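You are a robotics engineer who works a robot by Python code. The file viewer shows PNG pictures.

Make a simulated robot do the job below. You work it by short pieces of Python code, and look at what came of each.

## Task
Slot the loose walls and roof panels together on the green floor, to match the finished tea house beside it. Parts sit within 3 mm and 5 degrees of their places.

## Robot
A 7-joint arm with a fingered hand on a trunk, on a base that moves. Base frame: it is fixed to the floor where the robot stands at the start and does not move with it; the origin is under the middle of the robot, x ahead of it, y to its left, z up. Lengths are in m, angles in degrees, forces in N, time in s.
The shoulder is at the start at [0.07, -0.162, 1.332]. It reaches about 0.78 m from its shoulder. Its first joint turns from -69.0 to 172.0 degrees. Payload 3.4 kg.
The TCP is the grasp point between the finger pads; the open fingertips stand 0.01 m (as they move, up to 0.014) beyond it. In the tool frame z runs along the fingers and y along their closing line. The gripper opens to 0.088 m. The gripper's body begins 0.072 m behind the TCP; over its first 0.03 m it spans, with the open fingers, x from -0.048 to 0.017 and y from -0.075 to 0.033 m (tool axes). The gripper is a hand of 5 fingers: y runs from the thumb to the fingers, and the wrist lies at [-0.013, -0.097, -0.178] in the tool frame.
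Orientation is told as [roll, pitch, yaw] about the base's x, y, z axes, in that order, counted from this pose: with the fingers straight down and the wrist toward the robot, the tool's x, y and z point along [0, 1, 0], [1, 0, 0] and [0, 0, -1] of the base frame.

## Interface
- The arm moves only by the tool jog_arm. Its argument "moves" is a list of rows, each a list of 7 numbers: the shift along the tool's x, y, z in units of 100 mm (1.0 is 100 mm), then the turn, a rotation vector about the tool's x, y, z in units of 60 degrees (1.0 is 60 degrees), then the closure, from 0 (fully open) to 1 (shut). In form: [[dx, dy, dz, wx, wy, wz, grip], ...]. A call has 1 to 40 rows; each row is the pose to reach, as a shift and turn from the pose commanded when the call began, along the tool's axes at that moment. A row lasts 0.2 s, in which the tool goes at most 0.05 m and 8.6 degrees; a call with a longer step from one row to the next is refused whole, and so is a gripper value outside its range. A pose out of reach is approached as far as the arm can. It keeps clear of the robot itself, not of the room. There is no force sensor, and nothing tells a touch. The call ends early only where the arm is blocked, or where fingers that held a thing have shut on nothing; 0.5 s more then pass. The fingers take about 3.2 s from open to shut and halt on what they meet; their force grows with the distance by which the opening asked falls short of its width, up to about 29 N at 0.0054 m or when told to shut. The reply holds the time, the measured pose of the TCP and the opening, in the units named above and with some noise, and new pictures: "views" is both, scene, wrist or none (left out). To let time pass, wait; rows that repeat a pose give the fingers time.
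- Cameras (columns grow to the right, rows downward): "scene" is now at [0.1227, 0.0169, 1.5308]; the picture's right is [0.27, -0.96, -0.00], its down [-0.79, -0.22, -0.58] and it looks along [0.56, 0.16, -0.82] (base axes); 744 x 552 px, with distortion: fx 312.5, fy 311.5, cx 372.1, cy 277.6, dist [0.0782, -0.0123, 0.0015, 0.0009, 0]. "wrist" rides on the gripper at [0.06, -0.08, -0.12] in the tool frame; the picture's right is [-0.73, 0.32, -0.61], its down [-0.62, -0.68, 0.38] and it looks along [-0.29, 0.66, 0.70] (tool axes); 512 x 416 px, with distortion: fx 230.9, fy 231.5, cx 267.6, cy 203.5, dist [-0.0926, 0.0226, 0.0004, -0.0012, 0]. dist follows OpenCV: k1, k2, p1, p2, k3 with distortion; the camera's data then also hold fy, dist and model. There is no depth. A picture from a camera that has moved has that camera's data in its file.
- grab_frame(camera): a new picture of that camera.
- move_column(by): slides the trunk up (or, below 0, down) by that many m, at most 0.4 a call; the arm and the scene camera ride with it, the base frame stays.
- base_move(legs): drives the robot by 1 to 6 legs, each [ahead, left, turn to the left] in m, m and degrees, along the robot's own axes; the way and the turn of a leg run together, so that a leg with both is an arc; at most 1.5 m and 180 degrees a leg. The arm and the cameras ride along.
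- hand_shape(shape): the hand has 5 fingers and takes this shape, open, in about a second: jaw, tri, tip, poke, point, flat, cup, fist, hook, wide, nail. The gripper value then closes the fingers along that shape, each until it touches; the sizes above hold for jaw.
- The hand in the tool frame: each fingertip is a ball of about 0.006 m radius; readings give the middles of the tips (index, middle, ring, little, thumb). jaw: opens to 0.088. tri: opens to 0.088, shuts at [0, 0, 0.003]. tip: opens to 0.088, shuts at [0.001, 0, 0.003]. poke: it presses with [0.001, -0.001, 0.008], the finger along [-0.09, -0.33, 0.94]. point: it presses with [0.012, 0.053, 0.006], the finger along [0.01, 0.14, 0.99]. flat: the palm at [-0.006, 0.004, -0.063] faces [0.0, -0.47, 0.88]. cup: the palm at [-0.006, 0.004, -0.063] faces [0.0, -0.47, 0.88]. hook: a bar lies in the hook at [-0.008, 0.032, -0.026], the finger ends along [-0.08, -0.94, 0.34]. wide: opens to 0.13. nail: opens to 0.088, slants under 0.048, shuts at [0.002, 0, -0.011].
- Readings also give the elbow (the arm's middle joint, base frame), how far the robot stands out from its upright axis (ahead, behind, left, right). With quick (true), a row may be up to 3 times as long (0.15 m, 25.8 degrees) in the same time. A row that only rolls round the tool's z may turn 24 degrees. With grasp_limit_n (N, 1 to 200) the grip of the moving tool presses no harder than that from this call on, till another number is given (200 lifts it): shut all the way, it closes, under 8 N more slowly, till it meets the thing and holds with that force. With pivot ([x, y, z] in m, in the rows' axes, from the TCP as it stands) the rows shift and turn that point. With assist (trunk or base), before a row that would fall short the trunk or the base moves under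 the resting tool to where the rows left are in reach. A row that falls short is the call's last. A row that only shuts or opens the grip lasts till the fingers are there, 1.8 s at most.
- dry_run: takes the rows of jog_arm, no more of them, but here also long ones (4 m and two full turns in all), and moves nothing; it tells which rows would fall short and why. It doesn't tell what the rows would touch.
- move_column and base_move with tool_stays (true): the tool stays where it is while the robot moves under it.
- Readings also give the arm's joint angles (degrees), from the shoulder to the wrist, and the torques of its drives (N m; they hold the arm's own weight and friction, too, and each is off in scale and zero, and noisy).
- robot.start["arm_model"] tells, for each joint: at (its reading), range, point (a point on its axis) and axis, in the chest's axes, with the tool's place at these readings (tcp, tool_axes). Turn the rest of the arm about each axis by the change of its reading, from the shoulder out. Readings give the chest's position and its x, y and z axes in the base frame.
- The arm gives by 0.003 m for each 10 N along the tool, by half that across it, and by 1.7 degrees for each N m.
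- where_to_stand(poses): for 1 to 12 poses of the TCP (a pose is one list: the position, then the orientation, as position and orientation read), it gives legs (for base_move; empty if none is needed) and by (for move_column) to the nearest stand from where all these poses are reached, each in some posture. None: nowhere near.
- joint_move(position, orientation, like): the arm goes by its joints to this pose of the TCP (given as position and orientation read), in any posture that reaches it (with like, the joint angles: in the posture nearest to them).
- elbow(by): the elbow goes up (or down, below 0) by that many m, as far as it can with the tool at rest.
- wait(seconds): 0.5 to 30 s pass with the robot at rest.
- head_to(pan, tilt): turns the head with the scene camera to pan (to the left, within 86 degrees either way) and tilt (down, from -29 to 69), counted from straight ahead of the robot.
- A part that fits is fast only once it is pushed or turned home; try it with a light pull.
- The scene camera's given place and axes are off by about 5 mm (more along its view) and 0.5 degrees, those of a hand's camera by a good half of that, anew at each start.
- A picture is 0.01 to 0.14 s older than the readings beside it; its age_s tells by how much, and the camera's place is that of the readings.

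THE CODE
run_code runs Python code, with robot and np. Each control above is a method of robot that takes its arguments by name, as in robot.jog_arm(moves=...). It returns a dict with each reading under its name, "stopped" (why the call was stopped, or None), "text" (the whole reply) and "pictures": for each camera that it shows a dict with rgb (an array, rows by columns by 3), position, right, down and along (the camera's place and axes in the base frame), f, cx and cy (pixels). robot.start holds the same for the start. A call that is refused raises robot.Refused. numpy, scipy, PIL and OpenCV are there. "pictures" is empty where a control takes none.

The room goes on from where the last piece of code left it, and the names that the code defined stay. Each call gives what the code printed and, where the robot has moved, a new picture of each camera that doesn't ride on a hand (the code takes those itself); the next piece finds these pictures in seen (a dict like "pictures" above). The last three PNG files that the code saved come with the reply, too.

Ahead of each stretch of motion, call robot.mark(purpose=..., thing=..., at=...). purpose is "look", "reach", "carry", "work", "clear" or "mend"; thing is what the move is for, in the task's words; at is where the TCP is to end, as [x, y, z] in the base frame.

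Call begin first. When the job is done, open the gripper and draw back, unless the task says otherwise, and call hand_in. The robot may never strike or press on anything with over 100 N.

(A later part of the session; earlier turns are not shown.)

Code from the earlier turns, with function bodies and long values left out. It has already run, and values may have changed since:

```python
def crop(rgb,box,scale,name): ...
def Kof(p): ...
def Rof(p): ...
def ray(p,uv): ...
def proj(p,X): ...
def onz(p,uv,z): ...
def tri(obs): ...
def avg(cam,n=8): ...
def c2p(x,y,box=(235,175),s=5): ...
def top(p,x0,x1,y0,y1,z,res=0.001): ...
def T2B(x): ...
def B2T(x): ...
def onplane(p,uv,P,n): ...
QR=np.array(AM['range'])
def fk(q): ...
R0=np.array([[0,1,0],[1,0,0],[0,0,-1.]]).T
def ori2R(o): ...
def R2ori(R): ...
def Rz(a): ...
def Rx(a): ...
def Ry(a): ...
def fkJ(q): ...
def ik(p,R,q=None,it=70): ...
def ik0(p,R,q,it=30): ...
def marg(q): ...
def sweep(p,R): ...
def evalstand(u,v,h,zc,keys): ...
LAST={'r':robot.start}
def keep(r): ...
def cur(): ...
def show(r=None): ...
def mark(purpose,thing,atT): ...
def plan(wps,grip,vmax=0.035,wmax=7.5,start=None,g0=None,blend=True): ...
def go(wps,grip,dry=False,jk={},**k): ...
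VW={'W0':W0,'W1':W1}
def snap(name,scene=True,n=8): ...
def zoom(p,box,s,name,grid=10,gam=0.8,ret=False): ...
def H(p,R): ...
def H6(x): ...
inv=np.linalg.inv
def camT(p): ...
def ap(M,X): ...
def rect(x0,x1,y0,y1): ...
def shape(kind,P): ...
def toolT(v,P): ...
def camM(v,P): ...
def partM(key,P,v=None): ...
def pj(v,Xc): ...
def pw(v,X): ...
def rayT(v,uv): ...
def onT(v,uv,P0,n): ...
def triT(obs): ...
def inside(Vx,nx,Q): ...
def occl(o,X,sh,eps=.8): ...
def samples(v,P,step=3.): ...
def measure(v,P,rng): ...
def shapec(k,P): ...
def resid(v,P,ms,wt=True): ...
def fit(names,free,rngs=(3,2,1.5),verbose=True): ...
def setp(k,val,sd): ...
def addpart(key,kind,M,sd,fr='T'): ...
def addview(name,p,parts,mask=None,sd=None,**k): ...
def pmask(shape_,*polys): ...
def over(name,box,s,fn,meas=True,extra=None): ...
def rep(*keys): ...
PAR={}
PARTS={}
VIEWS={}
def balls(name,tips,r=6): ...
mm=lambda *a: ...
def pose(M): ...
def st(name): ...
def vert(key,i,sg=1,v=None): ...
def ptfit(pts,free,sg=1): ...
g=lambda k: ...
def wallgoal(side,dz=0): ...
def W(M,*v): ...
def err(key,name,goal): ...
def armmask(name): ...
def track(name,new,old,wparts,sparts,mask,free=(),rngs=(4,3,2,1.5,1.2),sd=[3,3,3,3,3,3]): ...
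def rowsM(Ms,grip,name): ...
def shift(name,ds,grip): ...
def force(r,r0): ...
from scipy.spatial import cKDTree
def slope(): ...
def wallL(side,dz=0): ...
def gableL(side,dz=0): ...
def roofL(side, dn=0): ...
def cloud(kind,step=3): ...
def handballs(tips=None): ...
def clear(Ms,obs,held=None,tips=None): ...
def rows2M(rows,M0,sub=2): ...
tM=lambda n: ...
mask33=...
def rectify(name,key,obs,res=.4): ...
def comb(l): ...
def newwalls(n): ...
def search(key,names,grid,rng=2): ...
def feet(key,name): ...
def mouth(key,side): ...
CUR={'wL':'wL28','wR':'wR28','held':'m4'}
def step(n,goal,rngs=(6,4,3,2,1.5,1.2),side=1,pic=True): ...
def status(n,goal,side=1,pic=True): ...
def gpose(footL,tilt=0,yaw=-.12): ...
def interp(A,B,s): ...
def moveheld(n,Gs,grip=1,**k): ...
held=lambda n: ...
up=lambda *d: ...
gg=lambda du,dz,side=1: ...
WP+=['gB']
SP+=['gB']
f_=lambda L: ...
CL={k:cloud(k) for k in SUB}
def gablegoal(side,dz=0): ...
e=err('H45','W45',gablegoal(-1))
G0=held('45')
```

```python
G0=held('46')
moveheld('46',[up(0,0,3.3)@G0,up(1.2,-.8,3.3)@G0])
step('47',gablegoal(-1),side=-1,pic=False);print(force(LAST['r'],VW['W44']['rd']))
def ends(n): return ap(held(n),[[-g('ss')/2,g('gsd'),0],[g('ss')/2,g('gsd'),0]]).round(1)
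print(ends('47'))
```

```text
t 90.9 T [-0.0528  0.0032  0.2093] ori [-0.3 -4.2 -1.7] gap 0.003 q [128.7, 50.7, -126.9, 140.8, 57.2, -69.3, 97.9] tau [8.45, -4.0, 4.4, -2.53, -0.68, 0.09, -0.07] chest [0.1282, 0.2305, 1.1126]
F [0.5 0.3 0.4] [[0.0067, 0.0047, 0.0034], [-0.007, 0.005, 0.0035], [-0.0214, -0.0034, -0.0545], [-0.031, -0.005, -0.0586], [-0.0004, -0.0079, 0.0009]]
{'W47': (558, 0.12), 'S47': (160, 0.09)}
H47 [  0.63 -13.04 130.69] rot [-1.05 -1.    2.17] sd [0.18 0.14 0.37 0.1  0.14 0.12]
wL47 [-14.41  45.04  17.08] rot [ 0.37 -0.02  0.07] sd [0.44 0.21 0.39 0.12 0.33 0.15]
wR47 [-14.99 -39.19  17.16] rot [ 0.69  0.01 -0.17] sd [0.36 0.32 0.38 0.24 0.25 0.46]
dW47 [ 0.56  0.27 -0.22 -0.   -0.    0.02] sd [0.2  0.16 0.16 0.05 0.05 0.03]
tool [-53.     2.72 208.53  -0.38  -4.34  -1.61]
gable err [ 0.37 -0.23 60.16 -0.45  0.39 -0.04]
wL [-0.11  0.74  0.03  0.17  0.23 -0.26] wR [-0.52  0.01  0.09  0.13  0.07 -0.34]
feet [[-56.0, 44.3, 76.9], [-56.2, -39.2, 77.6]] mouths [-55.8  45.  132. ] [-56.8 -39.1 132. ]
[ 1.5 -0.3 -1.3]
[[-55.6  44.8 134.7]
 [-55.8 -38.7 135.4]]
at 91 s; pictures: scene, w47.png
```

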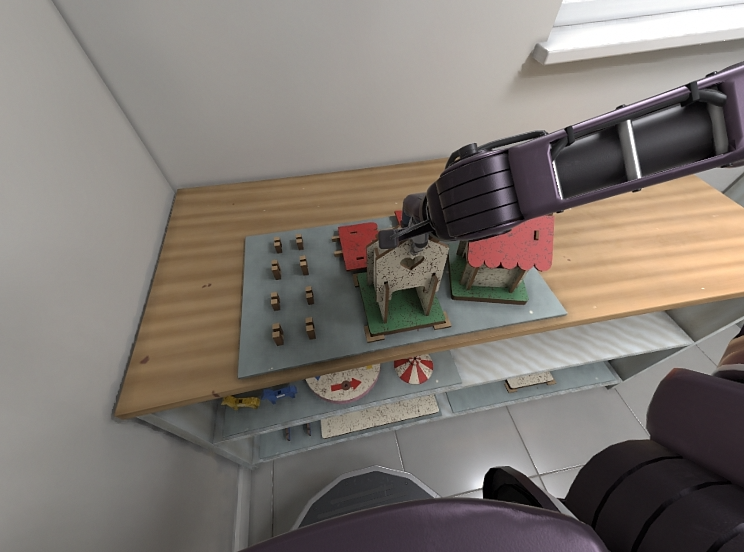

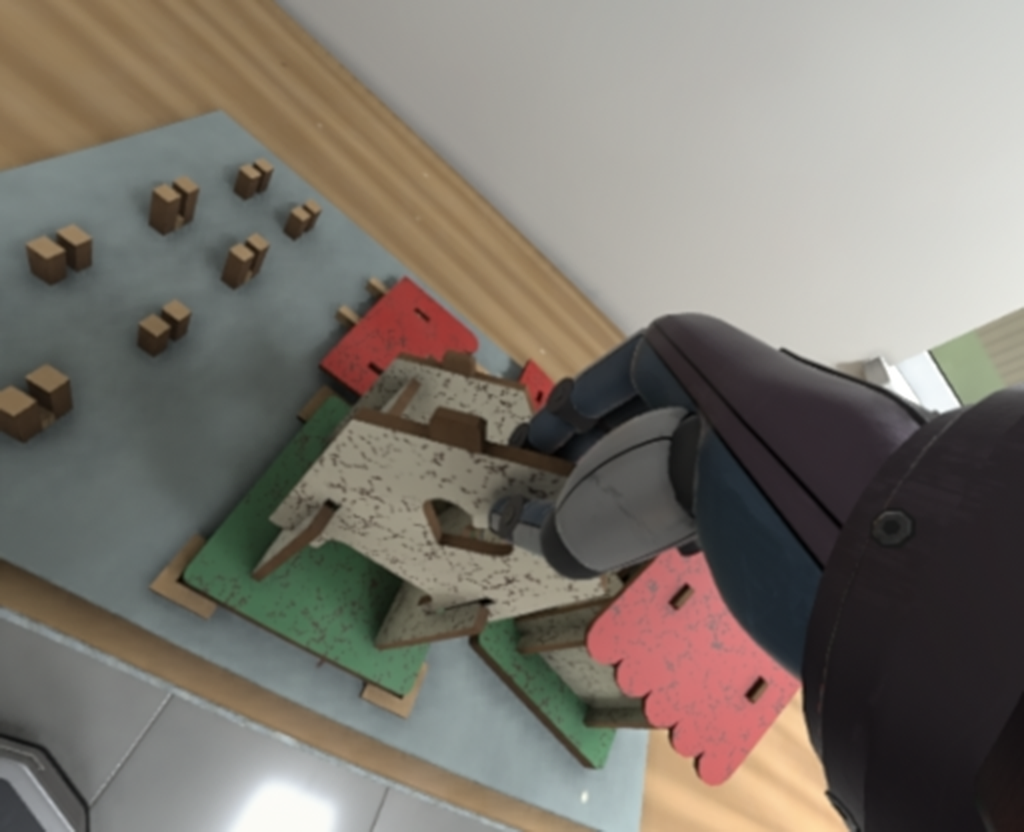

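```python
mark('work','heart gable wall',mm(-53,2.7,148))
r=keep(robot.jog_arm(moves=shift('W47',[[0,0,-d] for d in(3.5,7.5)],1)));show();print(force(r,VW['W47']['rd']))
step('48',gablegoal(-1),side=-1,pic=False)
e=err('H48','W48',gablegoal(-1))
if e[2]<53.8 and np.abs(e[[0,1,3,4,5]]).max()<1.5:
    rows=shift('W48',[[0,0,-d] for d in(5,15,26,37,45,e[2]-1,e[2]+3)],1);d=robot.dry_run(moves=rows)['text'];print(d)
    if d.startswith('every'):
        r=keep(robot.jog_arm(moves=rows));show();print(force(r,VW['W48']['rd']))
        step('49',gablegoal(-1),side=-1)
```

```text
t 91.7 T [-0.0533  0.0025  0.2009] ori [-0.3 -4.2 -1.7] gap 0.0041 q [127.3, 50.7, -127.3, 140.9, 55.3, -69.3, 98.6] tau [8.47, -3.83, 4.2, -2.26, -0.66, 0.06, -0.02] chest [0.1283, 0.2305, 1.1126]
[-0.3 -0.1 -0. ]
{'W48': (552, 0.11), 'S48': (146, 0.08)}
H48 [  1.81 -14.85 130.83] rot [0.93 0.87 1.19] sd [0.21 0.16 0.48 0.1  0.15 0.16]
wL48 [-14.4   45.08  17.09] rot [0.02 0.08 0.  ] sd [0.44 0.21 0.39 0.12 0.34 0.13]
wR48 [-15.01 -39.14  17.15] rot [ 0.07  0.03 -0.25] sd [0.36 0.34 0.38 0.21 0.24 0.48]
dW48 [-1.22 -0.78 -0.27 -0.05 -0.02  0.11] sd [0.19 0.15 0.15 0.05 0.05 0.03]
tool [-52.57   2.25 200.72  -0.48  -4.27  -1.57]
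gable err [-1.13  0.31 52.09  0.44  1.37 -1.12]
wL [-0.1   0.78  0.04  0.2   0.32 -0.26] wR [-0.54  0.07  0.08  0.2   0.1  -0.59]
feet [[-56.7, 44.8, 69.4], [-58.5, -38.6, 68.8]] mouths [-55.7  45.  132.1] [-56.7 -39.  132. ]
every row is in reach
fingertips at the last pose, as now bent (base frame): [[0.58, 0.196, 0.908], [0.583, 0.181, 0.908], [0.572, 0.168, 0.965], [0.573, 0.158, 0.969], [0.568, 0.188, 0.909]]
t 93.5 T [-0.0536  0.0029  0.1471] ori [-0.4 -4.4 -1.5] gap 0.0047 q [117.7, 49.3, -130.6, 140.9, 42.2, -69.8, 105.2] tau [6.78, -2.99, 2.91, -1.03, -0.13, -0.13, 0.02] chest [0.1282, 0.2304, 1.1107]
[-2.9 -1.5 -1.4]
{'W49': (677, 0.13), 'S49': (146, 0.1)}
H49 [  0.31 -13.29 129.91] rot [-0.78 -0.3   0.15] sd [0.25 0.18 0.52 0.12 0.18 0.19]
wL49 [-14.39  44.72  17.15] rot [0.01 0.34 0.28] sd [0.43 0.2  0.38 0.12 0.26 0.09]
wR49 [-15.13 -39.34  17.16] rot [-0.06 -0.04  0.25] sd [0.32 0.43 0.38 0.28 0.2  0.51]
dW49 [ 0.45 -0.55  0.11 -0.03  0.02 -0.13] sd [0.15 0.12 0.12 0.05 0.05 0.03]
tool [-53.18   3.12 147.44  -0.41  -4.41  -1.48]
gable err [ 0.02 -0.2  -0.16  0.21  0.45 -1.19]
wL [-0.1   0.42  0.09  0.2   0.65  0.02] wR [-0.65 -0.13  0.08  0.14  0.06 -0.33]
feet [[-55.5, 44.3, 17.0], [-57.4, -39.2, 16.8]] mouths [-55.   44.4 132.4] [-56.9 -39.3 131.9]
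at 93 s; pictures: scene, w49.png, a.png, b.png
```

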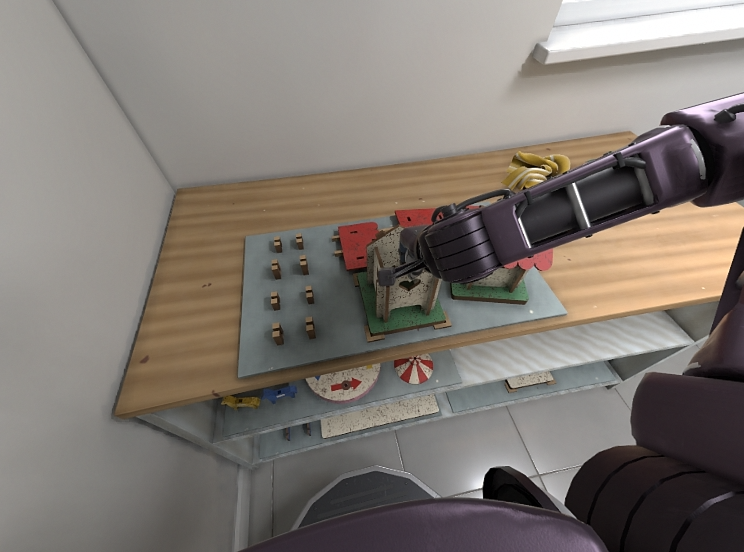

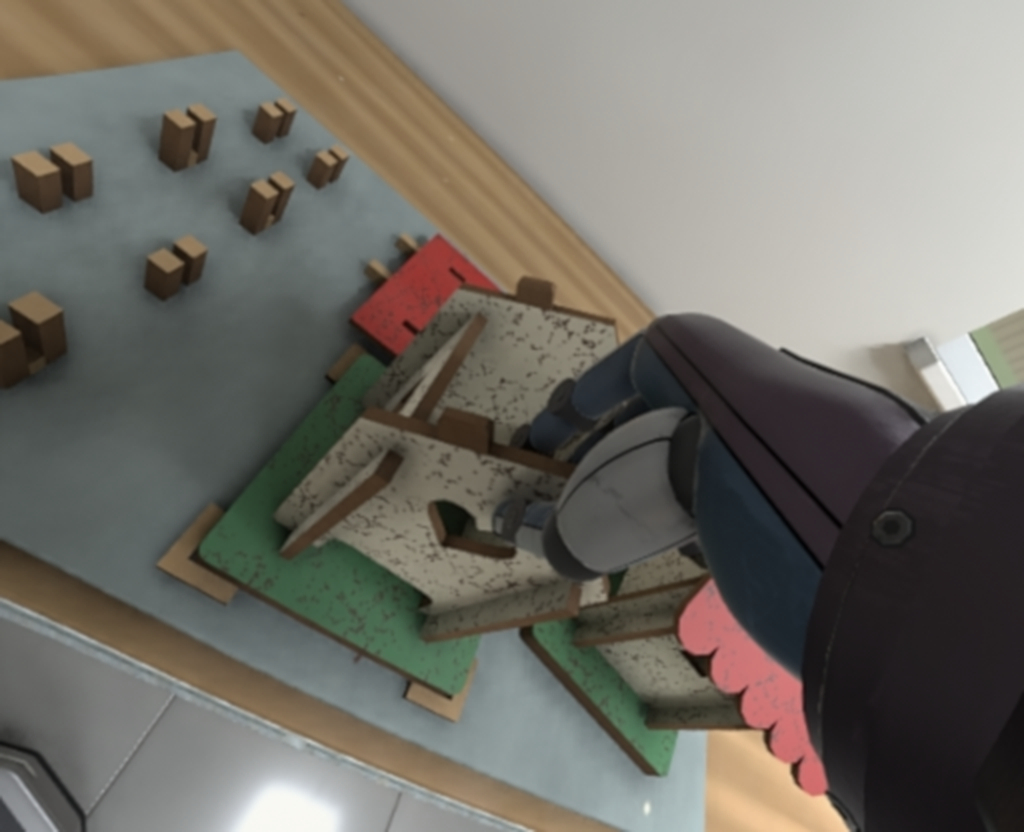

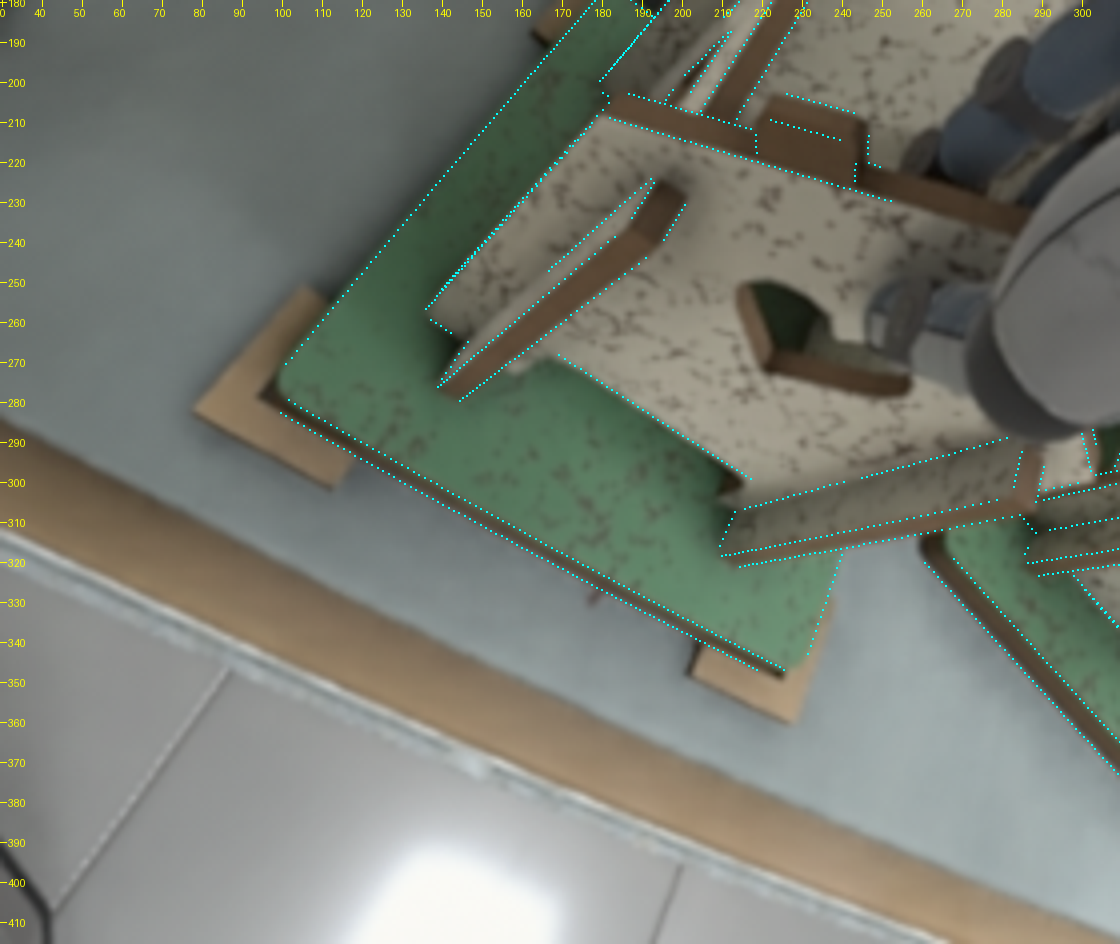

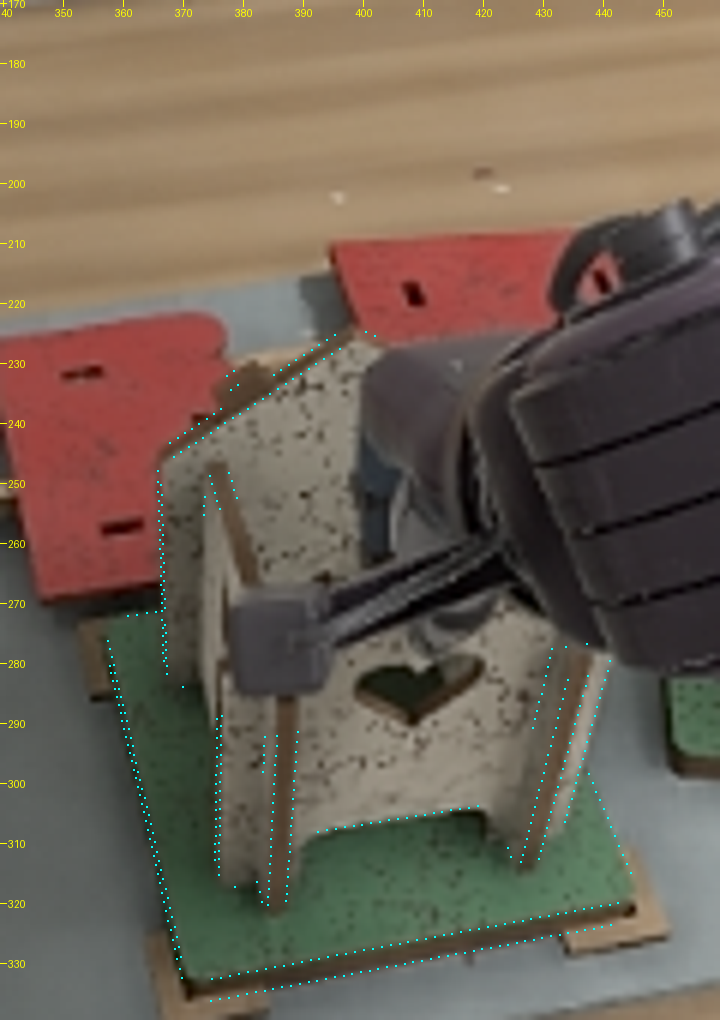

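```python
mark('clear','heart gable wall',mm(-50,3,215))
rows=shift('W49',[[0,0,1]],.8)+shift('W49',[[0,0,5]],.72)+shift('W49',[[0,0,24],[0,0,52],[4,0,70]],.62)
keep(robot.jog_arm(moves=rows));show()
snap('50')
for k,kind,G in(('wL','wall',wallgoal(1)),('wR','wall',wallgoal(-1)),('gB','gable0',gablegoal(1)),('gF','gable',gablegoal(-1))): addpart(k+'50',kind,G,[.7,.7,.5,.7,.7,1]);CUR[k]=k+'50'
WP+=['gF'];SP+=['gF']
track('50',None,None,f_(WP),f_(SP),mask33,free=['gB50','gF50','wL50','wR50'])
for k in['gB50','gF50','wL50','wR50']:print(k,PAR[k].round(2))
over('W50',(60,120,400,416),4,'a.png',meas=False)
```

```text
t 94.9 T [-0.0494  0.0033  0.2164] ori [-0.4 -4.3 -1.6] gap 0.0345 q [130.7, 50.4, -127.2, 139.6, 59.5, -68.3, 96.4] tau [8.42, -3.66, 4.38, -2.39, -0.72, 0.0, 0.01] chest [0.129, 0.2308, 1.1119]
{'W50': (542, 0.11), 'S50': (196, 0.08)}
gB50 [27.49  2.76 17.15] rot [-0.03  0.06 -0.78] sd [0.6  0.47 0.48 0.33 0.3  0.44]
gF50 [-57.05   2.58  16.9 ] rot [ 0.12  0.63 -0.58] sd [0.2  0.31 0.38 0.2  0.11 0.13]
wL50 [-14.13  44.64  17.05] rot [0.18 0.33 0.09] sd [0.58 0.21 0.48 0.12 0.39 0.13]
wR50 [-14.58 -39.42  17.09] rot [-0.   -0.09  0.1 ] sd [0.52 0.44 0.46 0.25 0.32 0.31]
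dW50 [-0.57 -0.41  0.2  -0.05 -0.05  0.  ] sd [0.25 0.19 0.19 0.05 0.06 0.03]
tool [-49.08   2.75 216.61  -0.45  -4.27  -1.55]
gB50 [ 0.18  0.15  0.08 -0.03  0.06 -0.78]
gF50 [-0.58 -0.21 -0.15  0.12  0.63 -0.58]
wL50 [ 0.16  0.34 -0.01  0.18  0.33  0.09]
wR50 [-0.11 -0.21  0.02 -0.   -0.09  0.1 ]
at 95 s; pictures: scene, w50.png, a.png
```

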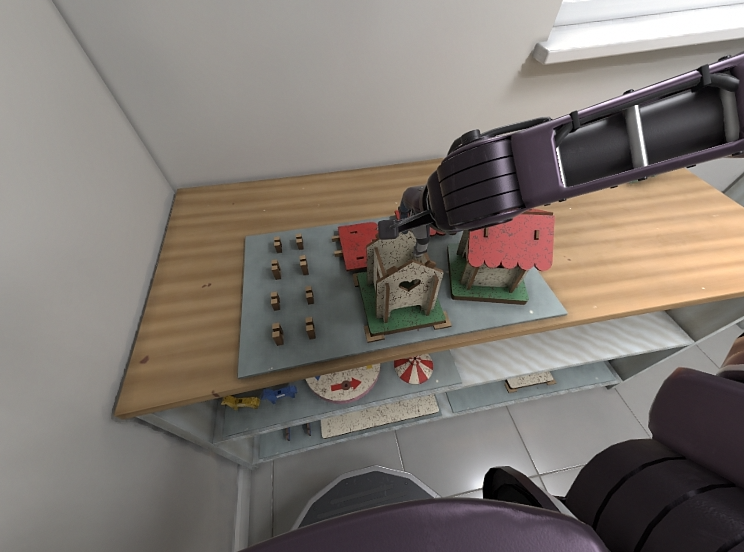

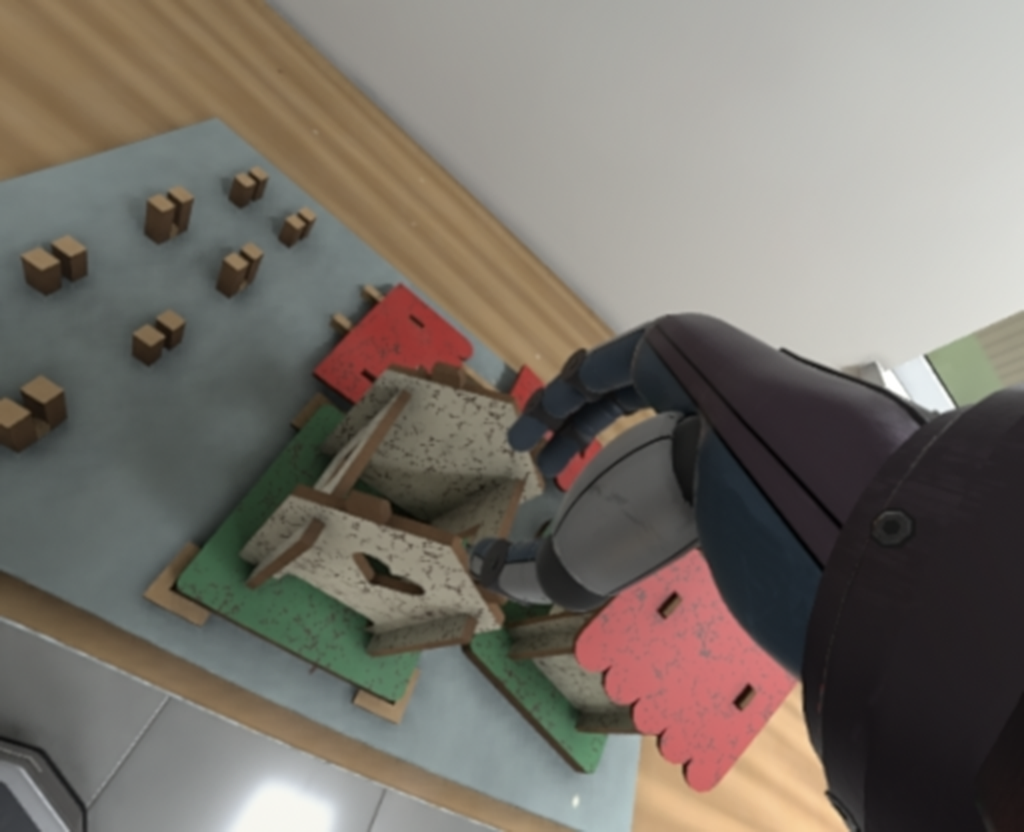

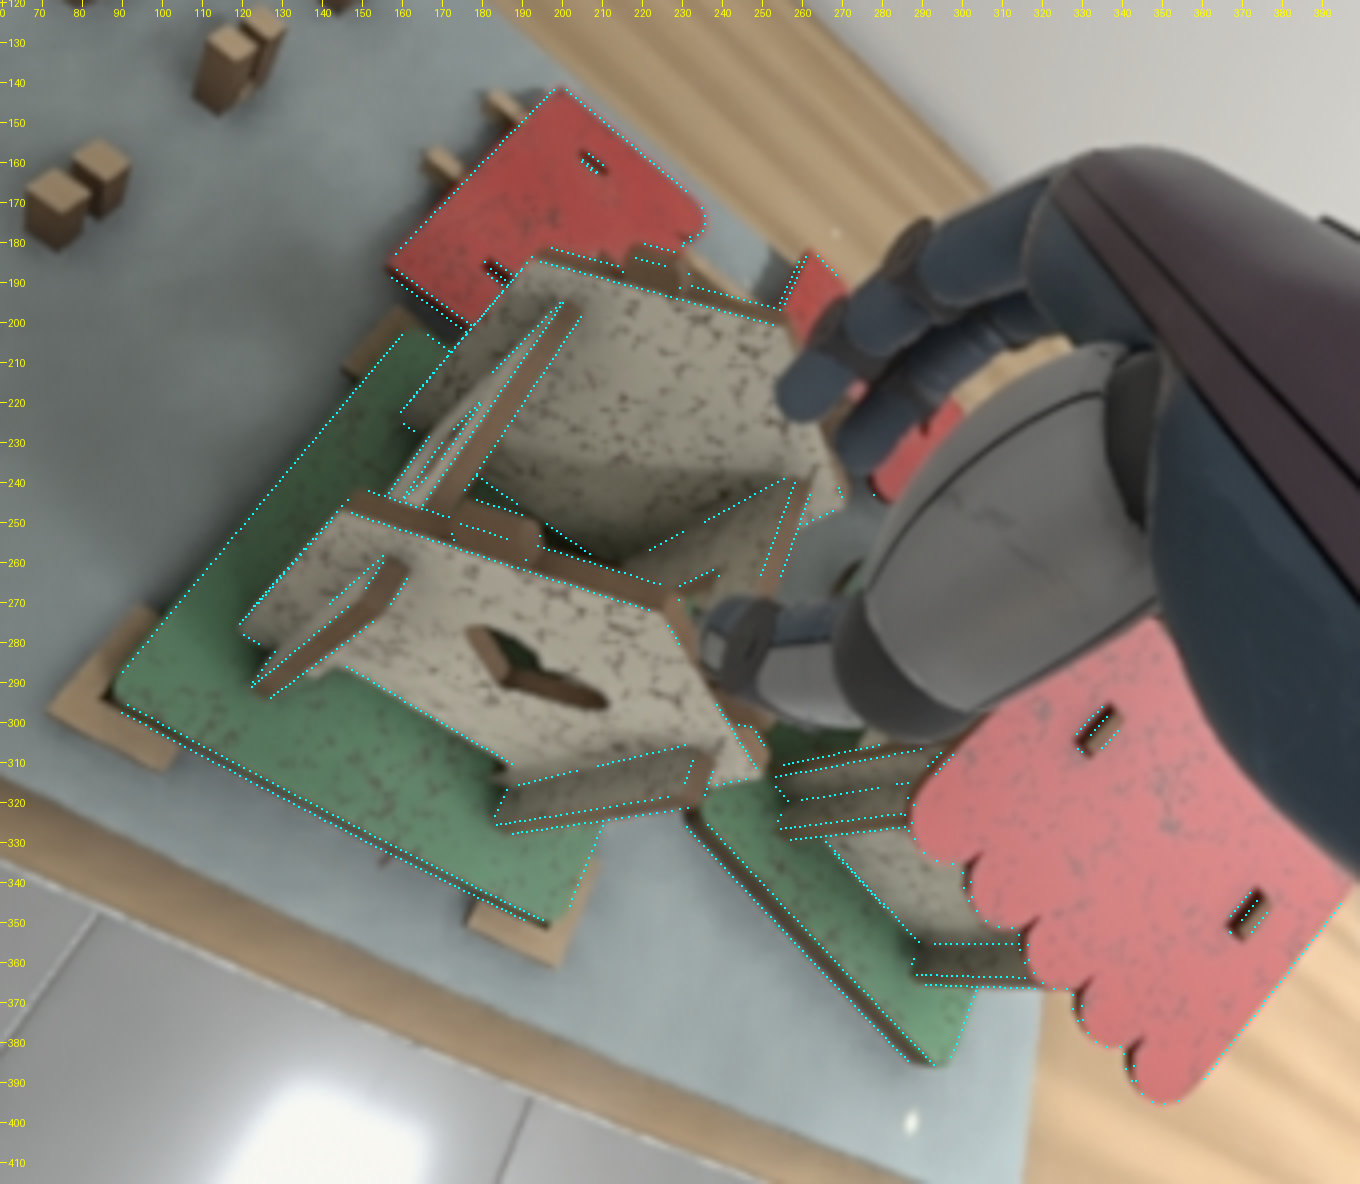

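```python
def ring(v,t,r):
    o=camM(v,PAR)[:3,3];d=(t-o)/np.linalg.norm(t-o);a=np.cross(d,[1,0,0]);a/=np.linalg.norm(a);b=np.cross(d,a)
    return [t]+[t+r*(a*np.cos(x)+b*np.sin(x)) for x in np.arange(0,6.28,.2)]
def armover(n,box,s,fn):
    v=VIEWS['S'+n];M=tM('W'+n);el=B2T(VW['W'+n]['rd']['elbow'])*1000;w=ap(M,[-13,-97,-178])
    ex=ring(v,w,30)+ring(v,ap(M,[-13,-64,-134]),25)+ring(v,ap(M,[-13,-40,-102]),20)+ring(v,ap(M,[60,-80,-120]),15)+ring(v,w+(el-w)*.4,30)
    over('S'+n,box,s,fn,meas=False,extra=np.array(ex))
armover('19',(380,90,680,290),5,'a.png');armover('7',(340,100,620,290),5,'b.png');armover('25',(160,40,400,220),5,'c.png')
for nm,obs in [('stick near R end',[('W1',(152,222)),('W19',(282,382))]),('stick near L end',[('W1',(38,139)),('W3',(200,179))]),('stick far L end',[('W1',(68,124)),('W3',(215,162))])]:
    print(nm,triT([(VIEWS[a],b) for a,b in obs]))
print(onT(VIEWS['W24'],[(229,357),(226,364),(246,318),(244,324)],[0,0,14.5],[0,0,1]).round(1))
```

```text
stick near R end (array([138.1, -79.9,   8.1]), [array([-0.1, -0. ]), array([-0.8, -1.5])])
stick near L end (array([134.7, 117.7,  12.1]), [array([-1.1,  0.6]), array([-0.6, -1.1])])
stick far L end (array([183.5, 116.5,  12.3]), [array([-1. ,  0.1]), array([-0.7, -0.7])])
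[[137.9 120.3  14.5]
 [130.  120.5  14.5]
 [187.2 118.2  14.5]
 [179.4 117.7  14.5]]
at 95 s; pictures: a.png, b.png, c.png
```

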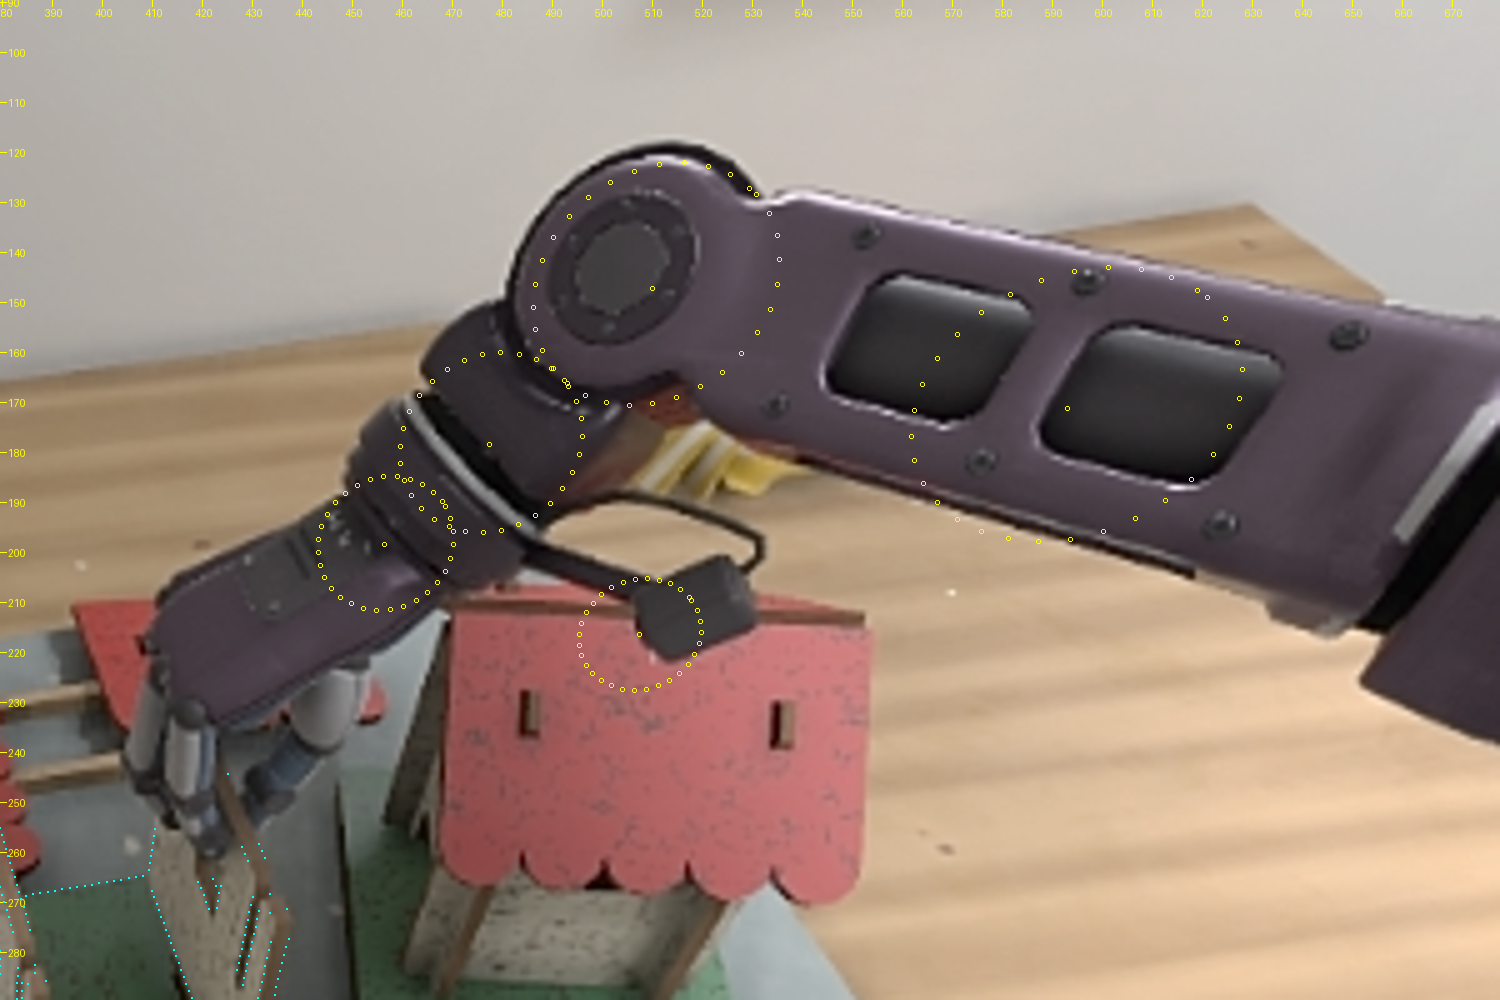

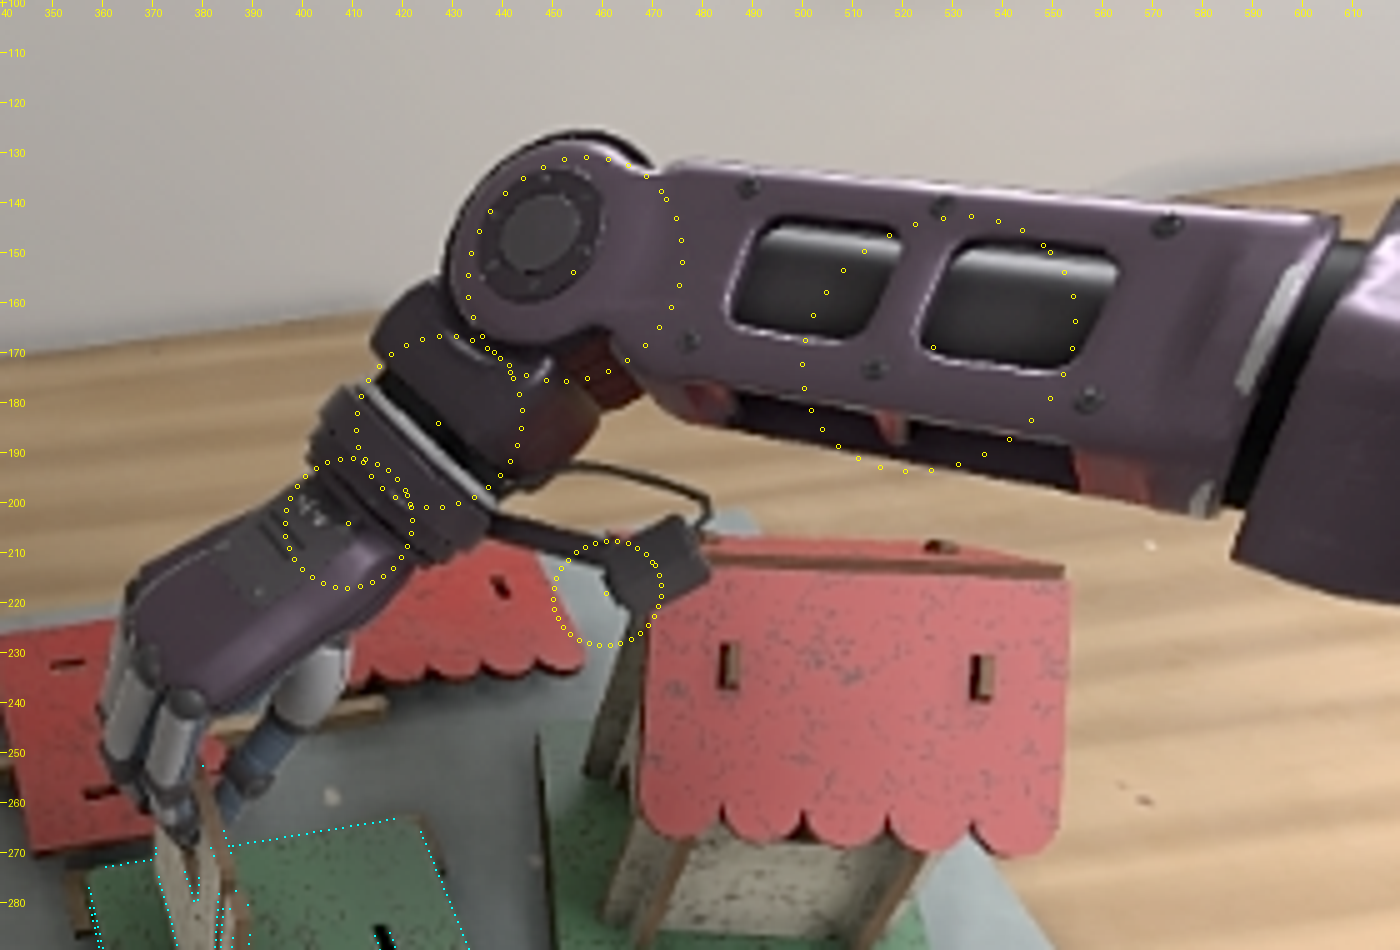

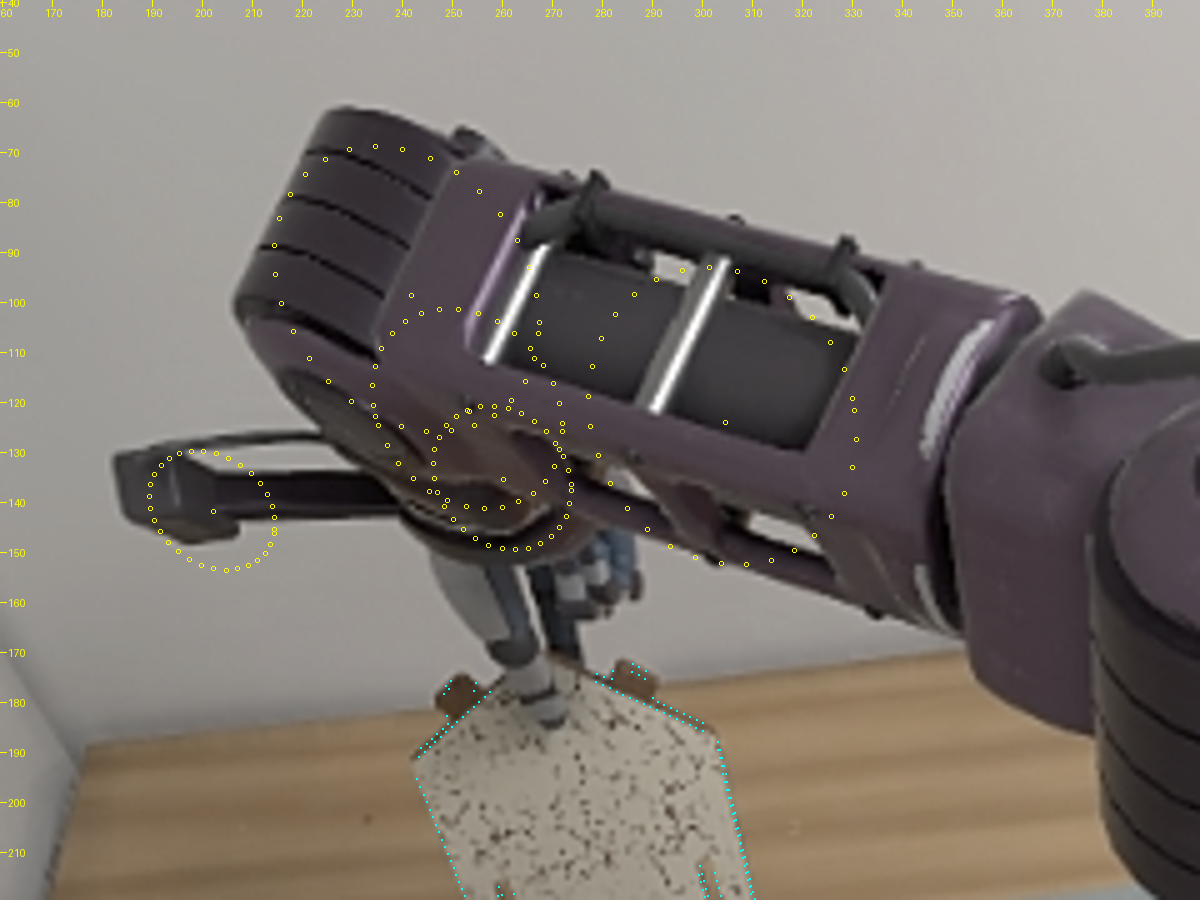

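```python
def handballs(tips=None):
    tips=np.array(tips if tips is not None else LAST['r']['fingertips'])*1000
    segs=[('f%d'%i,t,[t[0],(25 if i<4 else -18)+t[1]*.3,-40],6,9) for i,t in enumerate(tips)]
    segs+=[('palm',[-14,15,-65],[-13,-38,-100],28,24),('flange',[-13,-47,-112],[-13,-75,-149],31,32),('wrist',[-13,-80,-156],[-13,-97,-178],32,35),('thumbbase',[0,-33,-42],[0,-22,-75],12,15),('cam',[63,-87,-127],[10,-65,-130],17,10)]
    return [(n,np.linspace(a,b,8),np.linspace(r0,r1,8)) for n,a,b,r0,r1 in segs]
TIPW=np.array([[.005,.054,.002],[-.009,.054,.002],[-.023,.054,-.001],[-.036,.052,-.017],[0,-.054,0]])
def housegoal():
    a=partM(CUR['gB'],PAR)@inv(gableL(1));b=partM(CUR['gF'],PAR)@inv(gableL(-1));return interp(a,b,.5)
def roofgoal(side,dn=0): return housegoal()@roofL(side,dn)
def graspTS(x=0,dz=2): return H([x,-g('Rw')/2,dz],np.diag([-1.,1,-1]))   # tool in panel frame
def graspTR(x=0,dz=2): return H([x,-g('Rw')/2,dz],np.diag([1.,-1,-1]))
OBS=['mra','mrb','mga','mwa','mwb']+[CUR[k] for k in('gB','gF','wL','wR')]
for x in(0,-14,-28):
    for nm,M in[('r2 pick',partM('r2',PAR)@graspTS(x)),('RR',roofgoal(-1)@graspTS(x))]:
        print(nm,x,pose(M));clear([M],OBS[:5],tips=TIPW)
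PO={'r2':partM('r2',PAR)@graspTS(-14),'r2up':up(0,20,200)@partM('r2',PAR)@graspTS(-14),'RR':roofgoal(-1)@graspTS(-14),'RRup':roofgoal(-1,40)@graspTS(-14),'r1':partM('r1',PAR)@graspTR(16),'r1up':up(0,30,100)@partM('r1',PAR)@graspTR(16),'RL':roofgoal(1)@graspTR(16),'RLup':roofgoal(1,40)@graspTR(16)}
TR_=cKDTree(np.vstack([ap(partM(k,PAR),CL[PARTS[k][0]]) for k in OBS]))
def evs(u,v,h,zc,k):
    M=PO[k];Rc=Rz(h);c=np.array([u,v,zc-.765]);o=sweep(Rc.T@(M[:3,3]/1000-c),Rc.T@M[:3,:3]);res=[]
    for m,q,pts in o:
        P=(pts@Rc.T+c)*1000;cl=(TR_.query(np.linspace(P[5],P[3],12))[0]-np.linspace(35,48,12)).min();res.append((min(m,cl),m,cl,q))
    return max(res,key=lambda r:r[0]) if res else (-99,-99,-99,None)
print(B2T(LAST['r']['chest position']),list(PO))
for u,v,h in [(-.48,.146,0),(-.42,.146,0),(-.42,.08,0),(-.42,.146,15),(-.42,.08,20),(-.42,.146,30),(-.42,.08,35),(-.42,.14,45)]:
  for zc in (1.11,1.2,1.28):
    print(u,v,h,zc,[tuple(int(x) for x in evs(u,v,h,zc,k)[1:3]) for k in PO])
```

```text
r2 pick 0 [ 190.11 -121.95   14.57    6.51    0.67   -0.76]
{'mra': (35, 'wrist', 0), 'mrb': (0, 'flange', 0), 'mga': (13, 'wrist', 0), 'mwb': (22, 'flange', 0)}
RR 0 [-14.62 -40.34 147.95   0.41 -35.12  88.96]
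{'mra': (13, 'flange', 0), 'mrb': (18, 'flange', 0), 'mga': (18, 'flange', 0), 'mwa': (35, 'f4', 0)}
r2 pick -14 [ 190.31 -108.04   16.16    6.51    0.67   -0.76]
{'mra': (32, 'wrist', 0), 'mrb': (5, 'flange', 0), 'mga': (20, 'wrist', 0), 'mwb': (26, 'flange', 0)}
RR -14 [-28.62 -40.14 148.04   0.41 -35.12  88.96]
{'mra': (17, 'f4', 0), 'mrb': (28, 'flange', 0), 'mga': (20, 'flange', 0), 'mwa': (38, 'f4', 0)}
r2 pick -28 [190.51 -94.13  17.74   6.51   0.67  -0.76]
{'mra': (32, 'wrist', 0), 'mrb': (14, 'flange', 0), 'mga': (28, 'wrist', 0), 'mwb': (33, 'flange', 0)}
RR -28 [-42.62 -39.95 148.12   0.41 -35.12  88.96]
{'mra': (17, 'f4', 0), 'mrb': (37, 'wrist', 0), 'mga': (25, 'flange', 0), 'mwa': (44, 'f4', 0)}
[-0.4784  0.1454  0.3469] ['r2', 'r2up', 'RR', 'RRup', 'r1', 'r1up', 'RL', 'RLup']
-0.48 0.146 0 1.11 [(14, 9), (31, 181), (17, 28), (12, 59), (-99, -99), (-99, -99), (18, 157), (18, 194)]
-0.48 0.146 0 1.2 [(-99, -99), (38, 186), (16, 28), (12, 59), (-99, -99), (-99, -99), (21, 157), (20, 194)]
-0.48 0.146 0 1.28 [(-99, -99), (44, 188), (11, 28), (9, 59), (-99, -99), (-99, -99), (24, 157), (22, 194)]
-0.42 0.146 0 1.11 [(13, 12), (30, 183), (22, 28), (17, 59), (1, 76), (-3, 165), (21, 157), (18, 194)]
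-0.42 0.146 0 1.2 [(14, 12), (35, 188), (23, 28), (19, 59), (-99, -99), (-1, 170), (20, 157), (22, 194)]
-0.42 0.146 0 1.28 [(12, 12), (41, 188), (20, 28), (17, 59), (-99, -99), (-99, -99), (21, 157), (23, 194)]
-0.42 0.08 0 1.11 [(15, 12), (29, 186), (32, 28), (30, 59), (-3, 60), (-9, 146), (23, 157), (21, 194)]
-0.42 0.08 0 1.2 [(16, 12), (34, 188), (32, 28), (31, 59), (-99, -99), (-99, -99), (21, 157), (24, 194)]
-0.42 0.08 0 1.28 [(13, 12), (39, 188), (29, 28), (29, 59), (-99, -99), (-99, -99), (22, 157), (23, 194)]
-0.42 0.146 15 1.11 [(16, 12), (24, 177), (14, 28), (9, 59), (3, 88), (-1, 188), (14, 157), (13, 193)]
-0.42 0.146 15 1.2 [(17, 12), (34, 187), (22, 28), (14, 59), (5, 94), (1, 179), (16, 157), (18, 194)]
-0.42 0.146 15 1.28 [(16, 12), (43, 188), (19, 28), (16, 59), (-99, -99), (4, 183), (22, 157), (19, 194)]
-0.42 0.08 20 1.11 [(14, 12), (20, 175), (21, 28), (17, 59), (0, 107), (-3, 170), (16, 157), (16, 194)]
-0.42 0.08 20 1.2 [(15, 12), (29, 188), (28, 28), (20, 59), (5, 105), (0, 178), (17, 157), (19, 194)]
-0.42 0.08 20 1.28 [(20, 12), (38, 188), (30, 28), (28, 59), (-99, -99), (2, 187), (21, 157), (20, 194)]
-0.42 0.146 30 1.11 [(14, 12), (36, 186), (9, 28), (5, 59), (8, 121), (0, 190), (0, 148), (3, 184)]
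-0.42 0.146 30 1.2 [(13, 12), (43, 188), (11, 28), (7, 59), (12, 121), (6, 190), (10, 156), (9, 193)]
-0.42 0.146 30 1.28 [(14, 12), (48, 188), (14, 28), (8, 59), (17, 117), (9, 190), (18, 157), (15, 194)]
-0.42 0.08 35 1.11 [(23, 12), (33, 187), (16, 28), (12, 59), (9, 117), (2, 190), (6, 154), (7, 190)]
-0.42 0.08 35 1.2 [(13, 12), (36, 188), (11, 28), (15, 59), (11, 117), (6, 190), (10, 157), (10, 194)]
-0.42 0.08 35 1.28 [(23, 12), (41, 188), (21, 28), (11, 59), (17, 111), (10, 190), (18, 157), (16, 194)]
-0.42 0.14 45 1.11 [(14, 12), (25, 179), (9, 28), (3, 59), (22, 121), (13, 190), (1, 153), (2, 186)]
-0.42 0.14 45 1.2 [(14, 12), (34, 188), (11, 28), (6, 59), (22, 121), (19, 190), (5, 157), (3, 194)]
-0.42 0.14 45 1.28 [(50, 12), (36, 188), (3, 28), (4, 59), (25, 121), (20, 190), (13, 157), (9, 194)]
at 95 s; pictures: none, as the robot has not moved
```

```python
print('shelf edge',onT(VIEWS['S3'],[(112,415),(400,355),(620,314)],[0,0,0],[0,0,1]).round(0),'foot',onT(VIEWS['S3'],[(250,466),(610,384)],[0,0,-765],[0,0,1]).round(0))
def follow(stand,q,Ms,gain=1.):
    u,v,h,zc=stand;Rc=Rz(h);c=np.array([u,v,zc-.765]);out=[]
    for M in Ms:
        p=Rc.T@(M[:3,3]/1000-c);R=Rc.T@M[:3,:3];q,e,J,pts=ik0(p,R,q)
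        for it in range(4):
            nv=np.linalg.svd(J)[2][-1];cost=lambda q:np.sum(np.exp(-(q-QR[:,0])/10)+np.exp(-(QR[:,1]-q)/10))
            s=min((-3,0,3),key=lambda s:cost(q+nv*s*gain)+.002*abs(s))
            if s==0:break
            q,e,J,pts=ik0(p,R,q+nv*s*gain)
        P=(pts@Rc.T+c)*1000;cl=(TR_.query(np.linspace(P[5],P[3],12))[0]-np.linspace(35,48,12)).min()
        out.append((marg(q) if e<1e-3 else -99,cl,q))
    return out
def seg(A,B,n=14): return [interp(A,B,s) for s in np.linspace(0,1,n+1)[1:]]
M0=tM('W50');Mr2=partM('r2',PAR)@graspTS(-28)@H([0,0,0],Ry(-5));print(pose(Mr2));clear([Mr2],OBS,tips=TIPW)
mid=H([100,120,260],R0)
legs=[('to r2up',seg(M0,up(20,20,180)@Mr2)),('r2',seg(up(20,20,180)@Mr2,Mr2)),('r2up',seg(Mr2,up(20,20,200)@Mr2)),('RRup',seg(up(20,20,200)@Mr2,PO['RRup'])),('RR',seg(PO['RRup'],PO['RR'],4)),('mid',seg(PO['RRup'],mid)),('r1up',seg(mid,PO['r1up'])),('r1',seg(PO['r1up'],PO['r1'],6)),('mid',seg(PO['r1up'],mid)),('RLup',seg(mid,PO['RLup'])),('RL',seg(PO['RLup'],PO['RL'],4))]
for stand in[(-.43,.09,32,1.26),(-.43,.12,35,1.28),(-.43,.06,42,1.28)]:
    q=np.array(LAST['r']['joint angles']);print(stand)
    for nm,Ms in legs:
        o=follow(stand,q,Ms);q=o[-1][2];print('  ',nm,'min margin',round(min(x[0] for x in o)),'end',round(o[-1][0]),'clear',round(min(x[1] for x in o)),q.round())
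```

```text
shelf edge [[-128.  511.    0.]
 [-133.   32.    0.]
 [-134. -412.    0.]] foot [[ -99.  524. -765.]
 [-100. -905. -765.]]
[190.51 -94.13  17.74   1.51   0.67  -0.76]
{'mra': (36, 'wrist', 0), 'mrb': (23, 'flange', 0), 'mga': (40, 'wrist', 0), 'mwb': (41, 'flange', 0)}
(-0.43, 0.09, 32, 1.26)
   to r2up min margin -11 end 37 clear 177 [  81.   84. -104.   95.   52.  -44.   66.]
   r2 min margin 38 end 41 clear 24 [  52.   68. -106.   72.   20.  -21.  104.]
   r2up min margin 34 end 34 clear 35 [  85.   85. -104.   97.   54.  -47.   63.]
   RRup min margin 19 end 19 clear 59 [ 23.  98. -89.  97.  23.  62.  24.]
   RR min margin 20 end 23 clear 28 [ 23.  91. -89.  95.  24.  58.  22.]
   mid min margin -15 end -15 clear 73 [  55.   62.  -60.  125. -141.   96.  -95.]
   r1up min margin -16 end 2 clear 184 [  89.   30. -138.   65.  -84.   79.  -23.]
   r1 min margin 3 end 8 clear 98 [  70.   26. -131.   45.  -89.   73.  -30.]
   mid min margin 2 end 8 clear 187 [ 113.   58. -132.  125. -131.   73.  -71.]
   RLup min margin 2 end 2 clear 194 [ 101.   61. -130.  126. -105.   60. -170.]
   RL min margin 1 end 1 clear 158 [  97.   63. -133.  125. -110.   56. -171.]
(-0.43, 0.12, 35, 1.28)
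   to r2up min margin -8 end 45 clear 177 [  72.   90. -101.   92.   53.  -36.   64.]
   r2 min margin 40 end 49 clear 24 [ 41.  69. -98.  64.  11. -14. 112.]
   r2up min margin 37 end 41 clear 35 [  78.   91. -102.   94.   55.  -40.   60.]
   RRup min margin 10 end 10 clear 59 [  26.   96. -101.   87.   28.   71.   18.]
   RR min margin 11 end 13 clear 28 [  26.   90. -102.   86.   30.   68.   16.]
   mid min margin -9 end -8 clear 73 [  42.   72.  -53.  128. -143.   89.  -94.]
   r1up min margin -13 end 3 clear 186 [  86.   39. -136.   69.  -90.   78.  -22.]
   r1 min margin 5 end 11 clear 103 [  66.   33. -128.   46.  -93.   70.  -30.]
   mid min margin 2 end 7 clear 189 [ 108.   71. -129.  128. -138.   74.  -76.]
   RLup min margin -2 end -2 clear 194 [  97.   72. -131.  128. -110.   60. -174.]
   RL min margin -3 end -3 clear 158 [  93.   73. -134.  125. -115.   55. -175.]
(-0.43, 0.06, 42, 1.28)
   to r2up min margin -19 end 40 clear 177 [  71.   93. -101.   98.   46.  -41.   75.]
   r2 min margin 36 end 40 clear 24 [  45.   72. -107.   71.    4.  -22.  128.]
   r2up min margin 35 end 37 clear 35 [ 73.  95. -99. 100.  49. -44.  72.]
   RRup min margin 17 end 17 clear 59 [  42.   99. -119.   97.   34.   64.   12.]
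   RR min margin 17 end 18 clear 28 [  33.   92. -113.   94.   40.   63.    7.]
   mid min margin -9 end -9 clear 73 [  59.   73.  -72.  127. -141.   90.  -84.]
   r1up min margin -11 end 2 clear 186 [  85.   39. -136.   67.  -86.   79.  -20.]
   r1 min margin 4 end 11 clear 102 [  66.   34. -129.   44.  -87.   70.  -28.]
   mid min margin 1 end 5 clear 189 [ 111.   68. -133.  127. -136.   76.  -69.]
   RLup min margin 6 end 6 clear 194 [  92.   71. -125.  127. -110.   62. -166.]
   RL min margin 5 end 5 clear 158 [  88.   72. -128.  125. -116.   57. -167.]
at 95 s; pictures: none, as the robot has not moved
```

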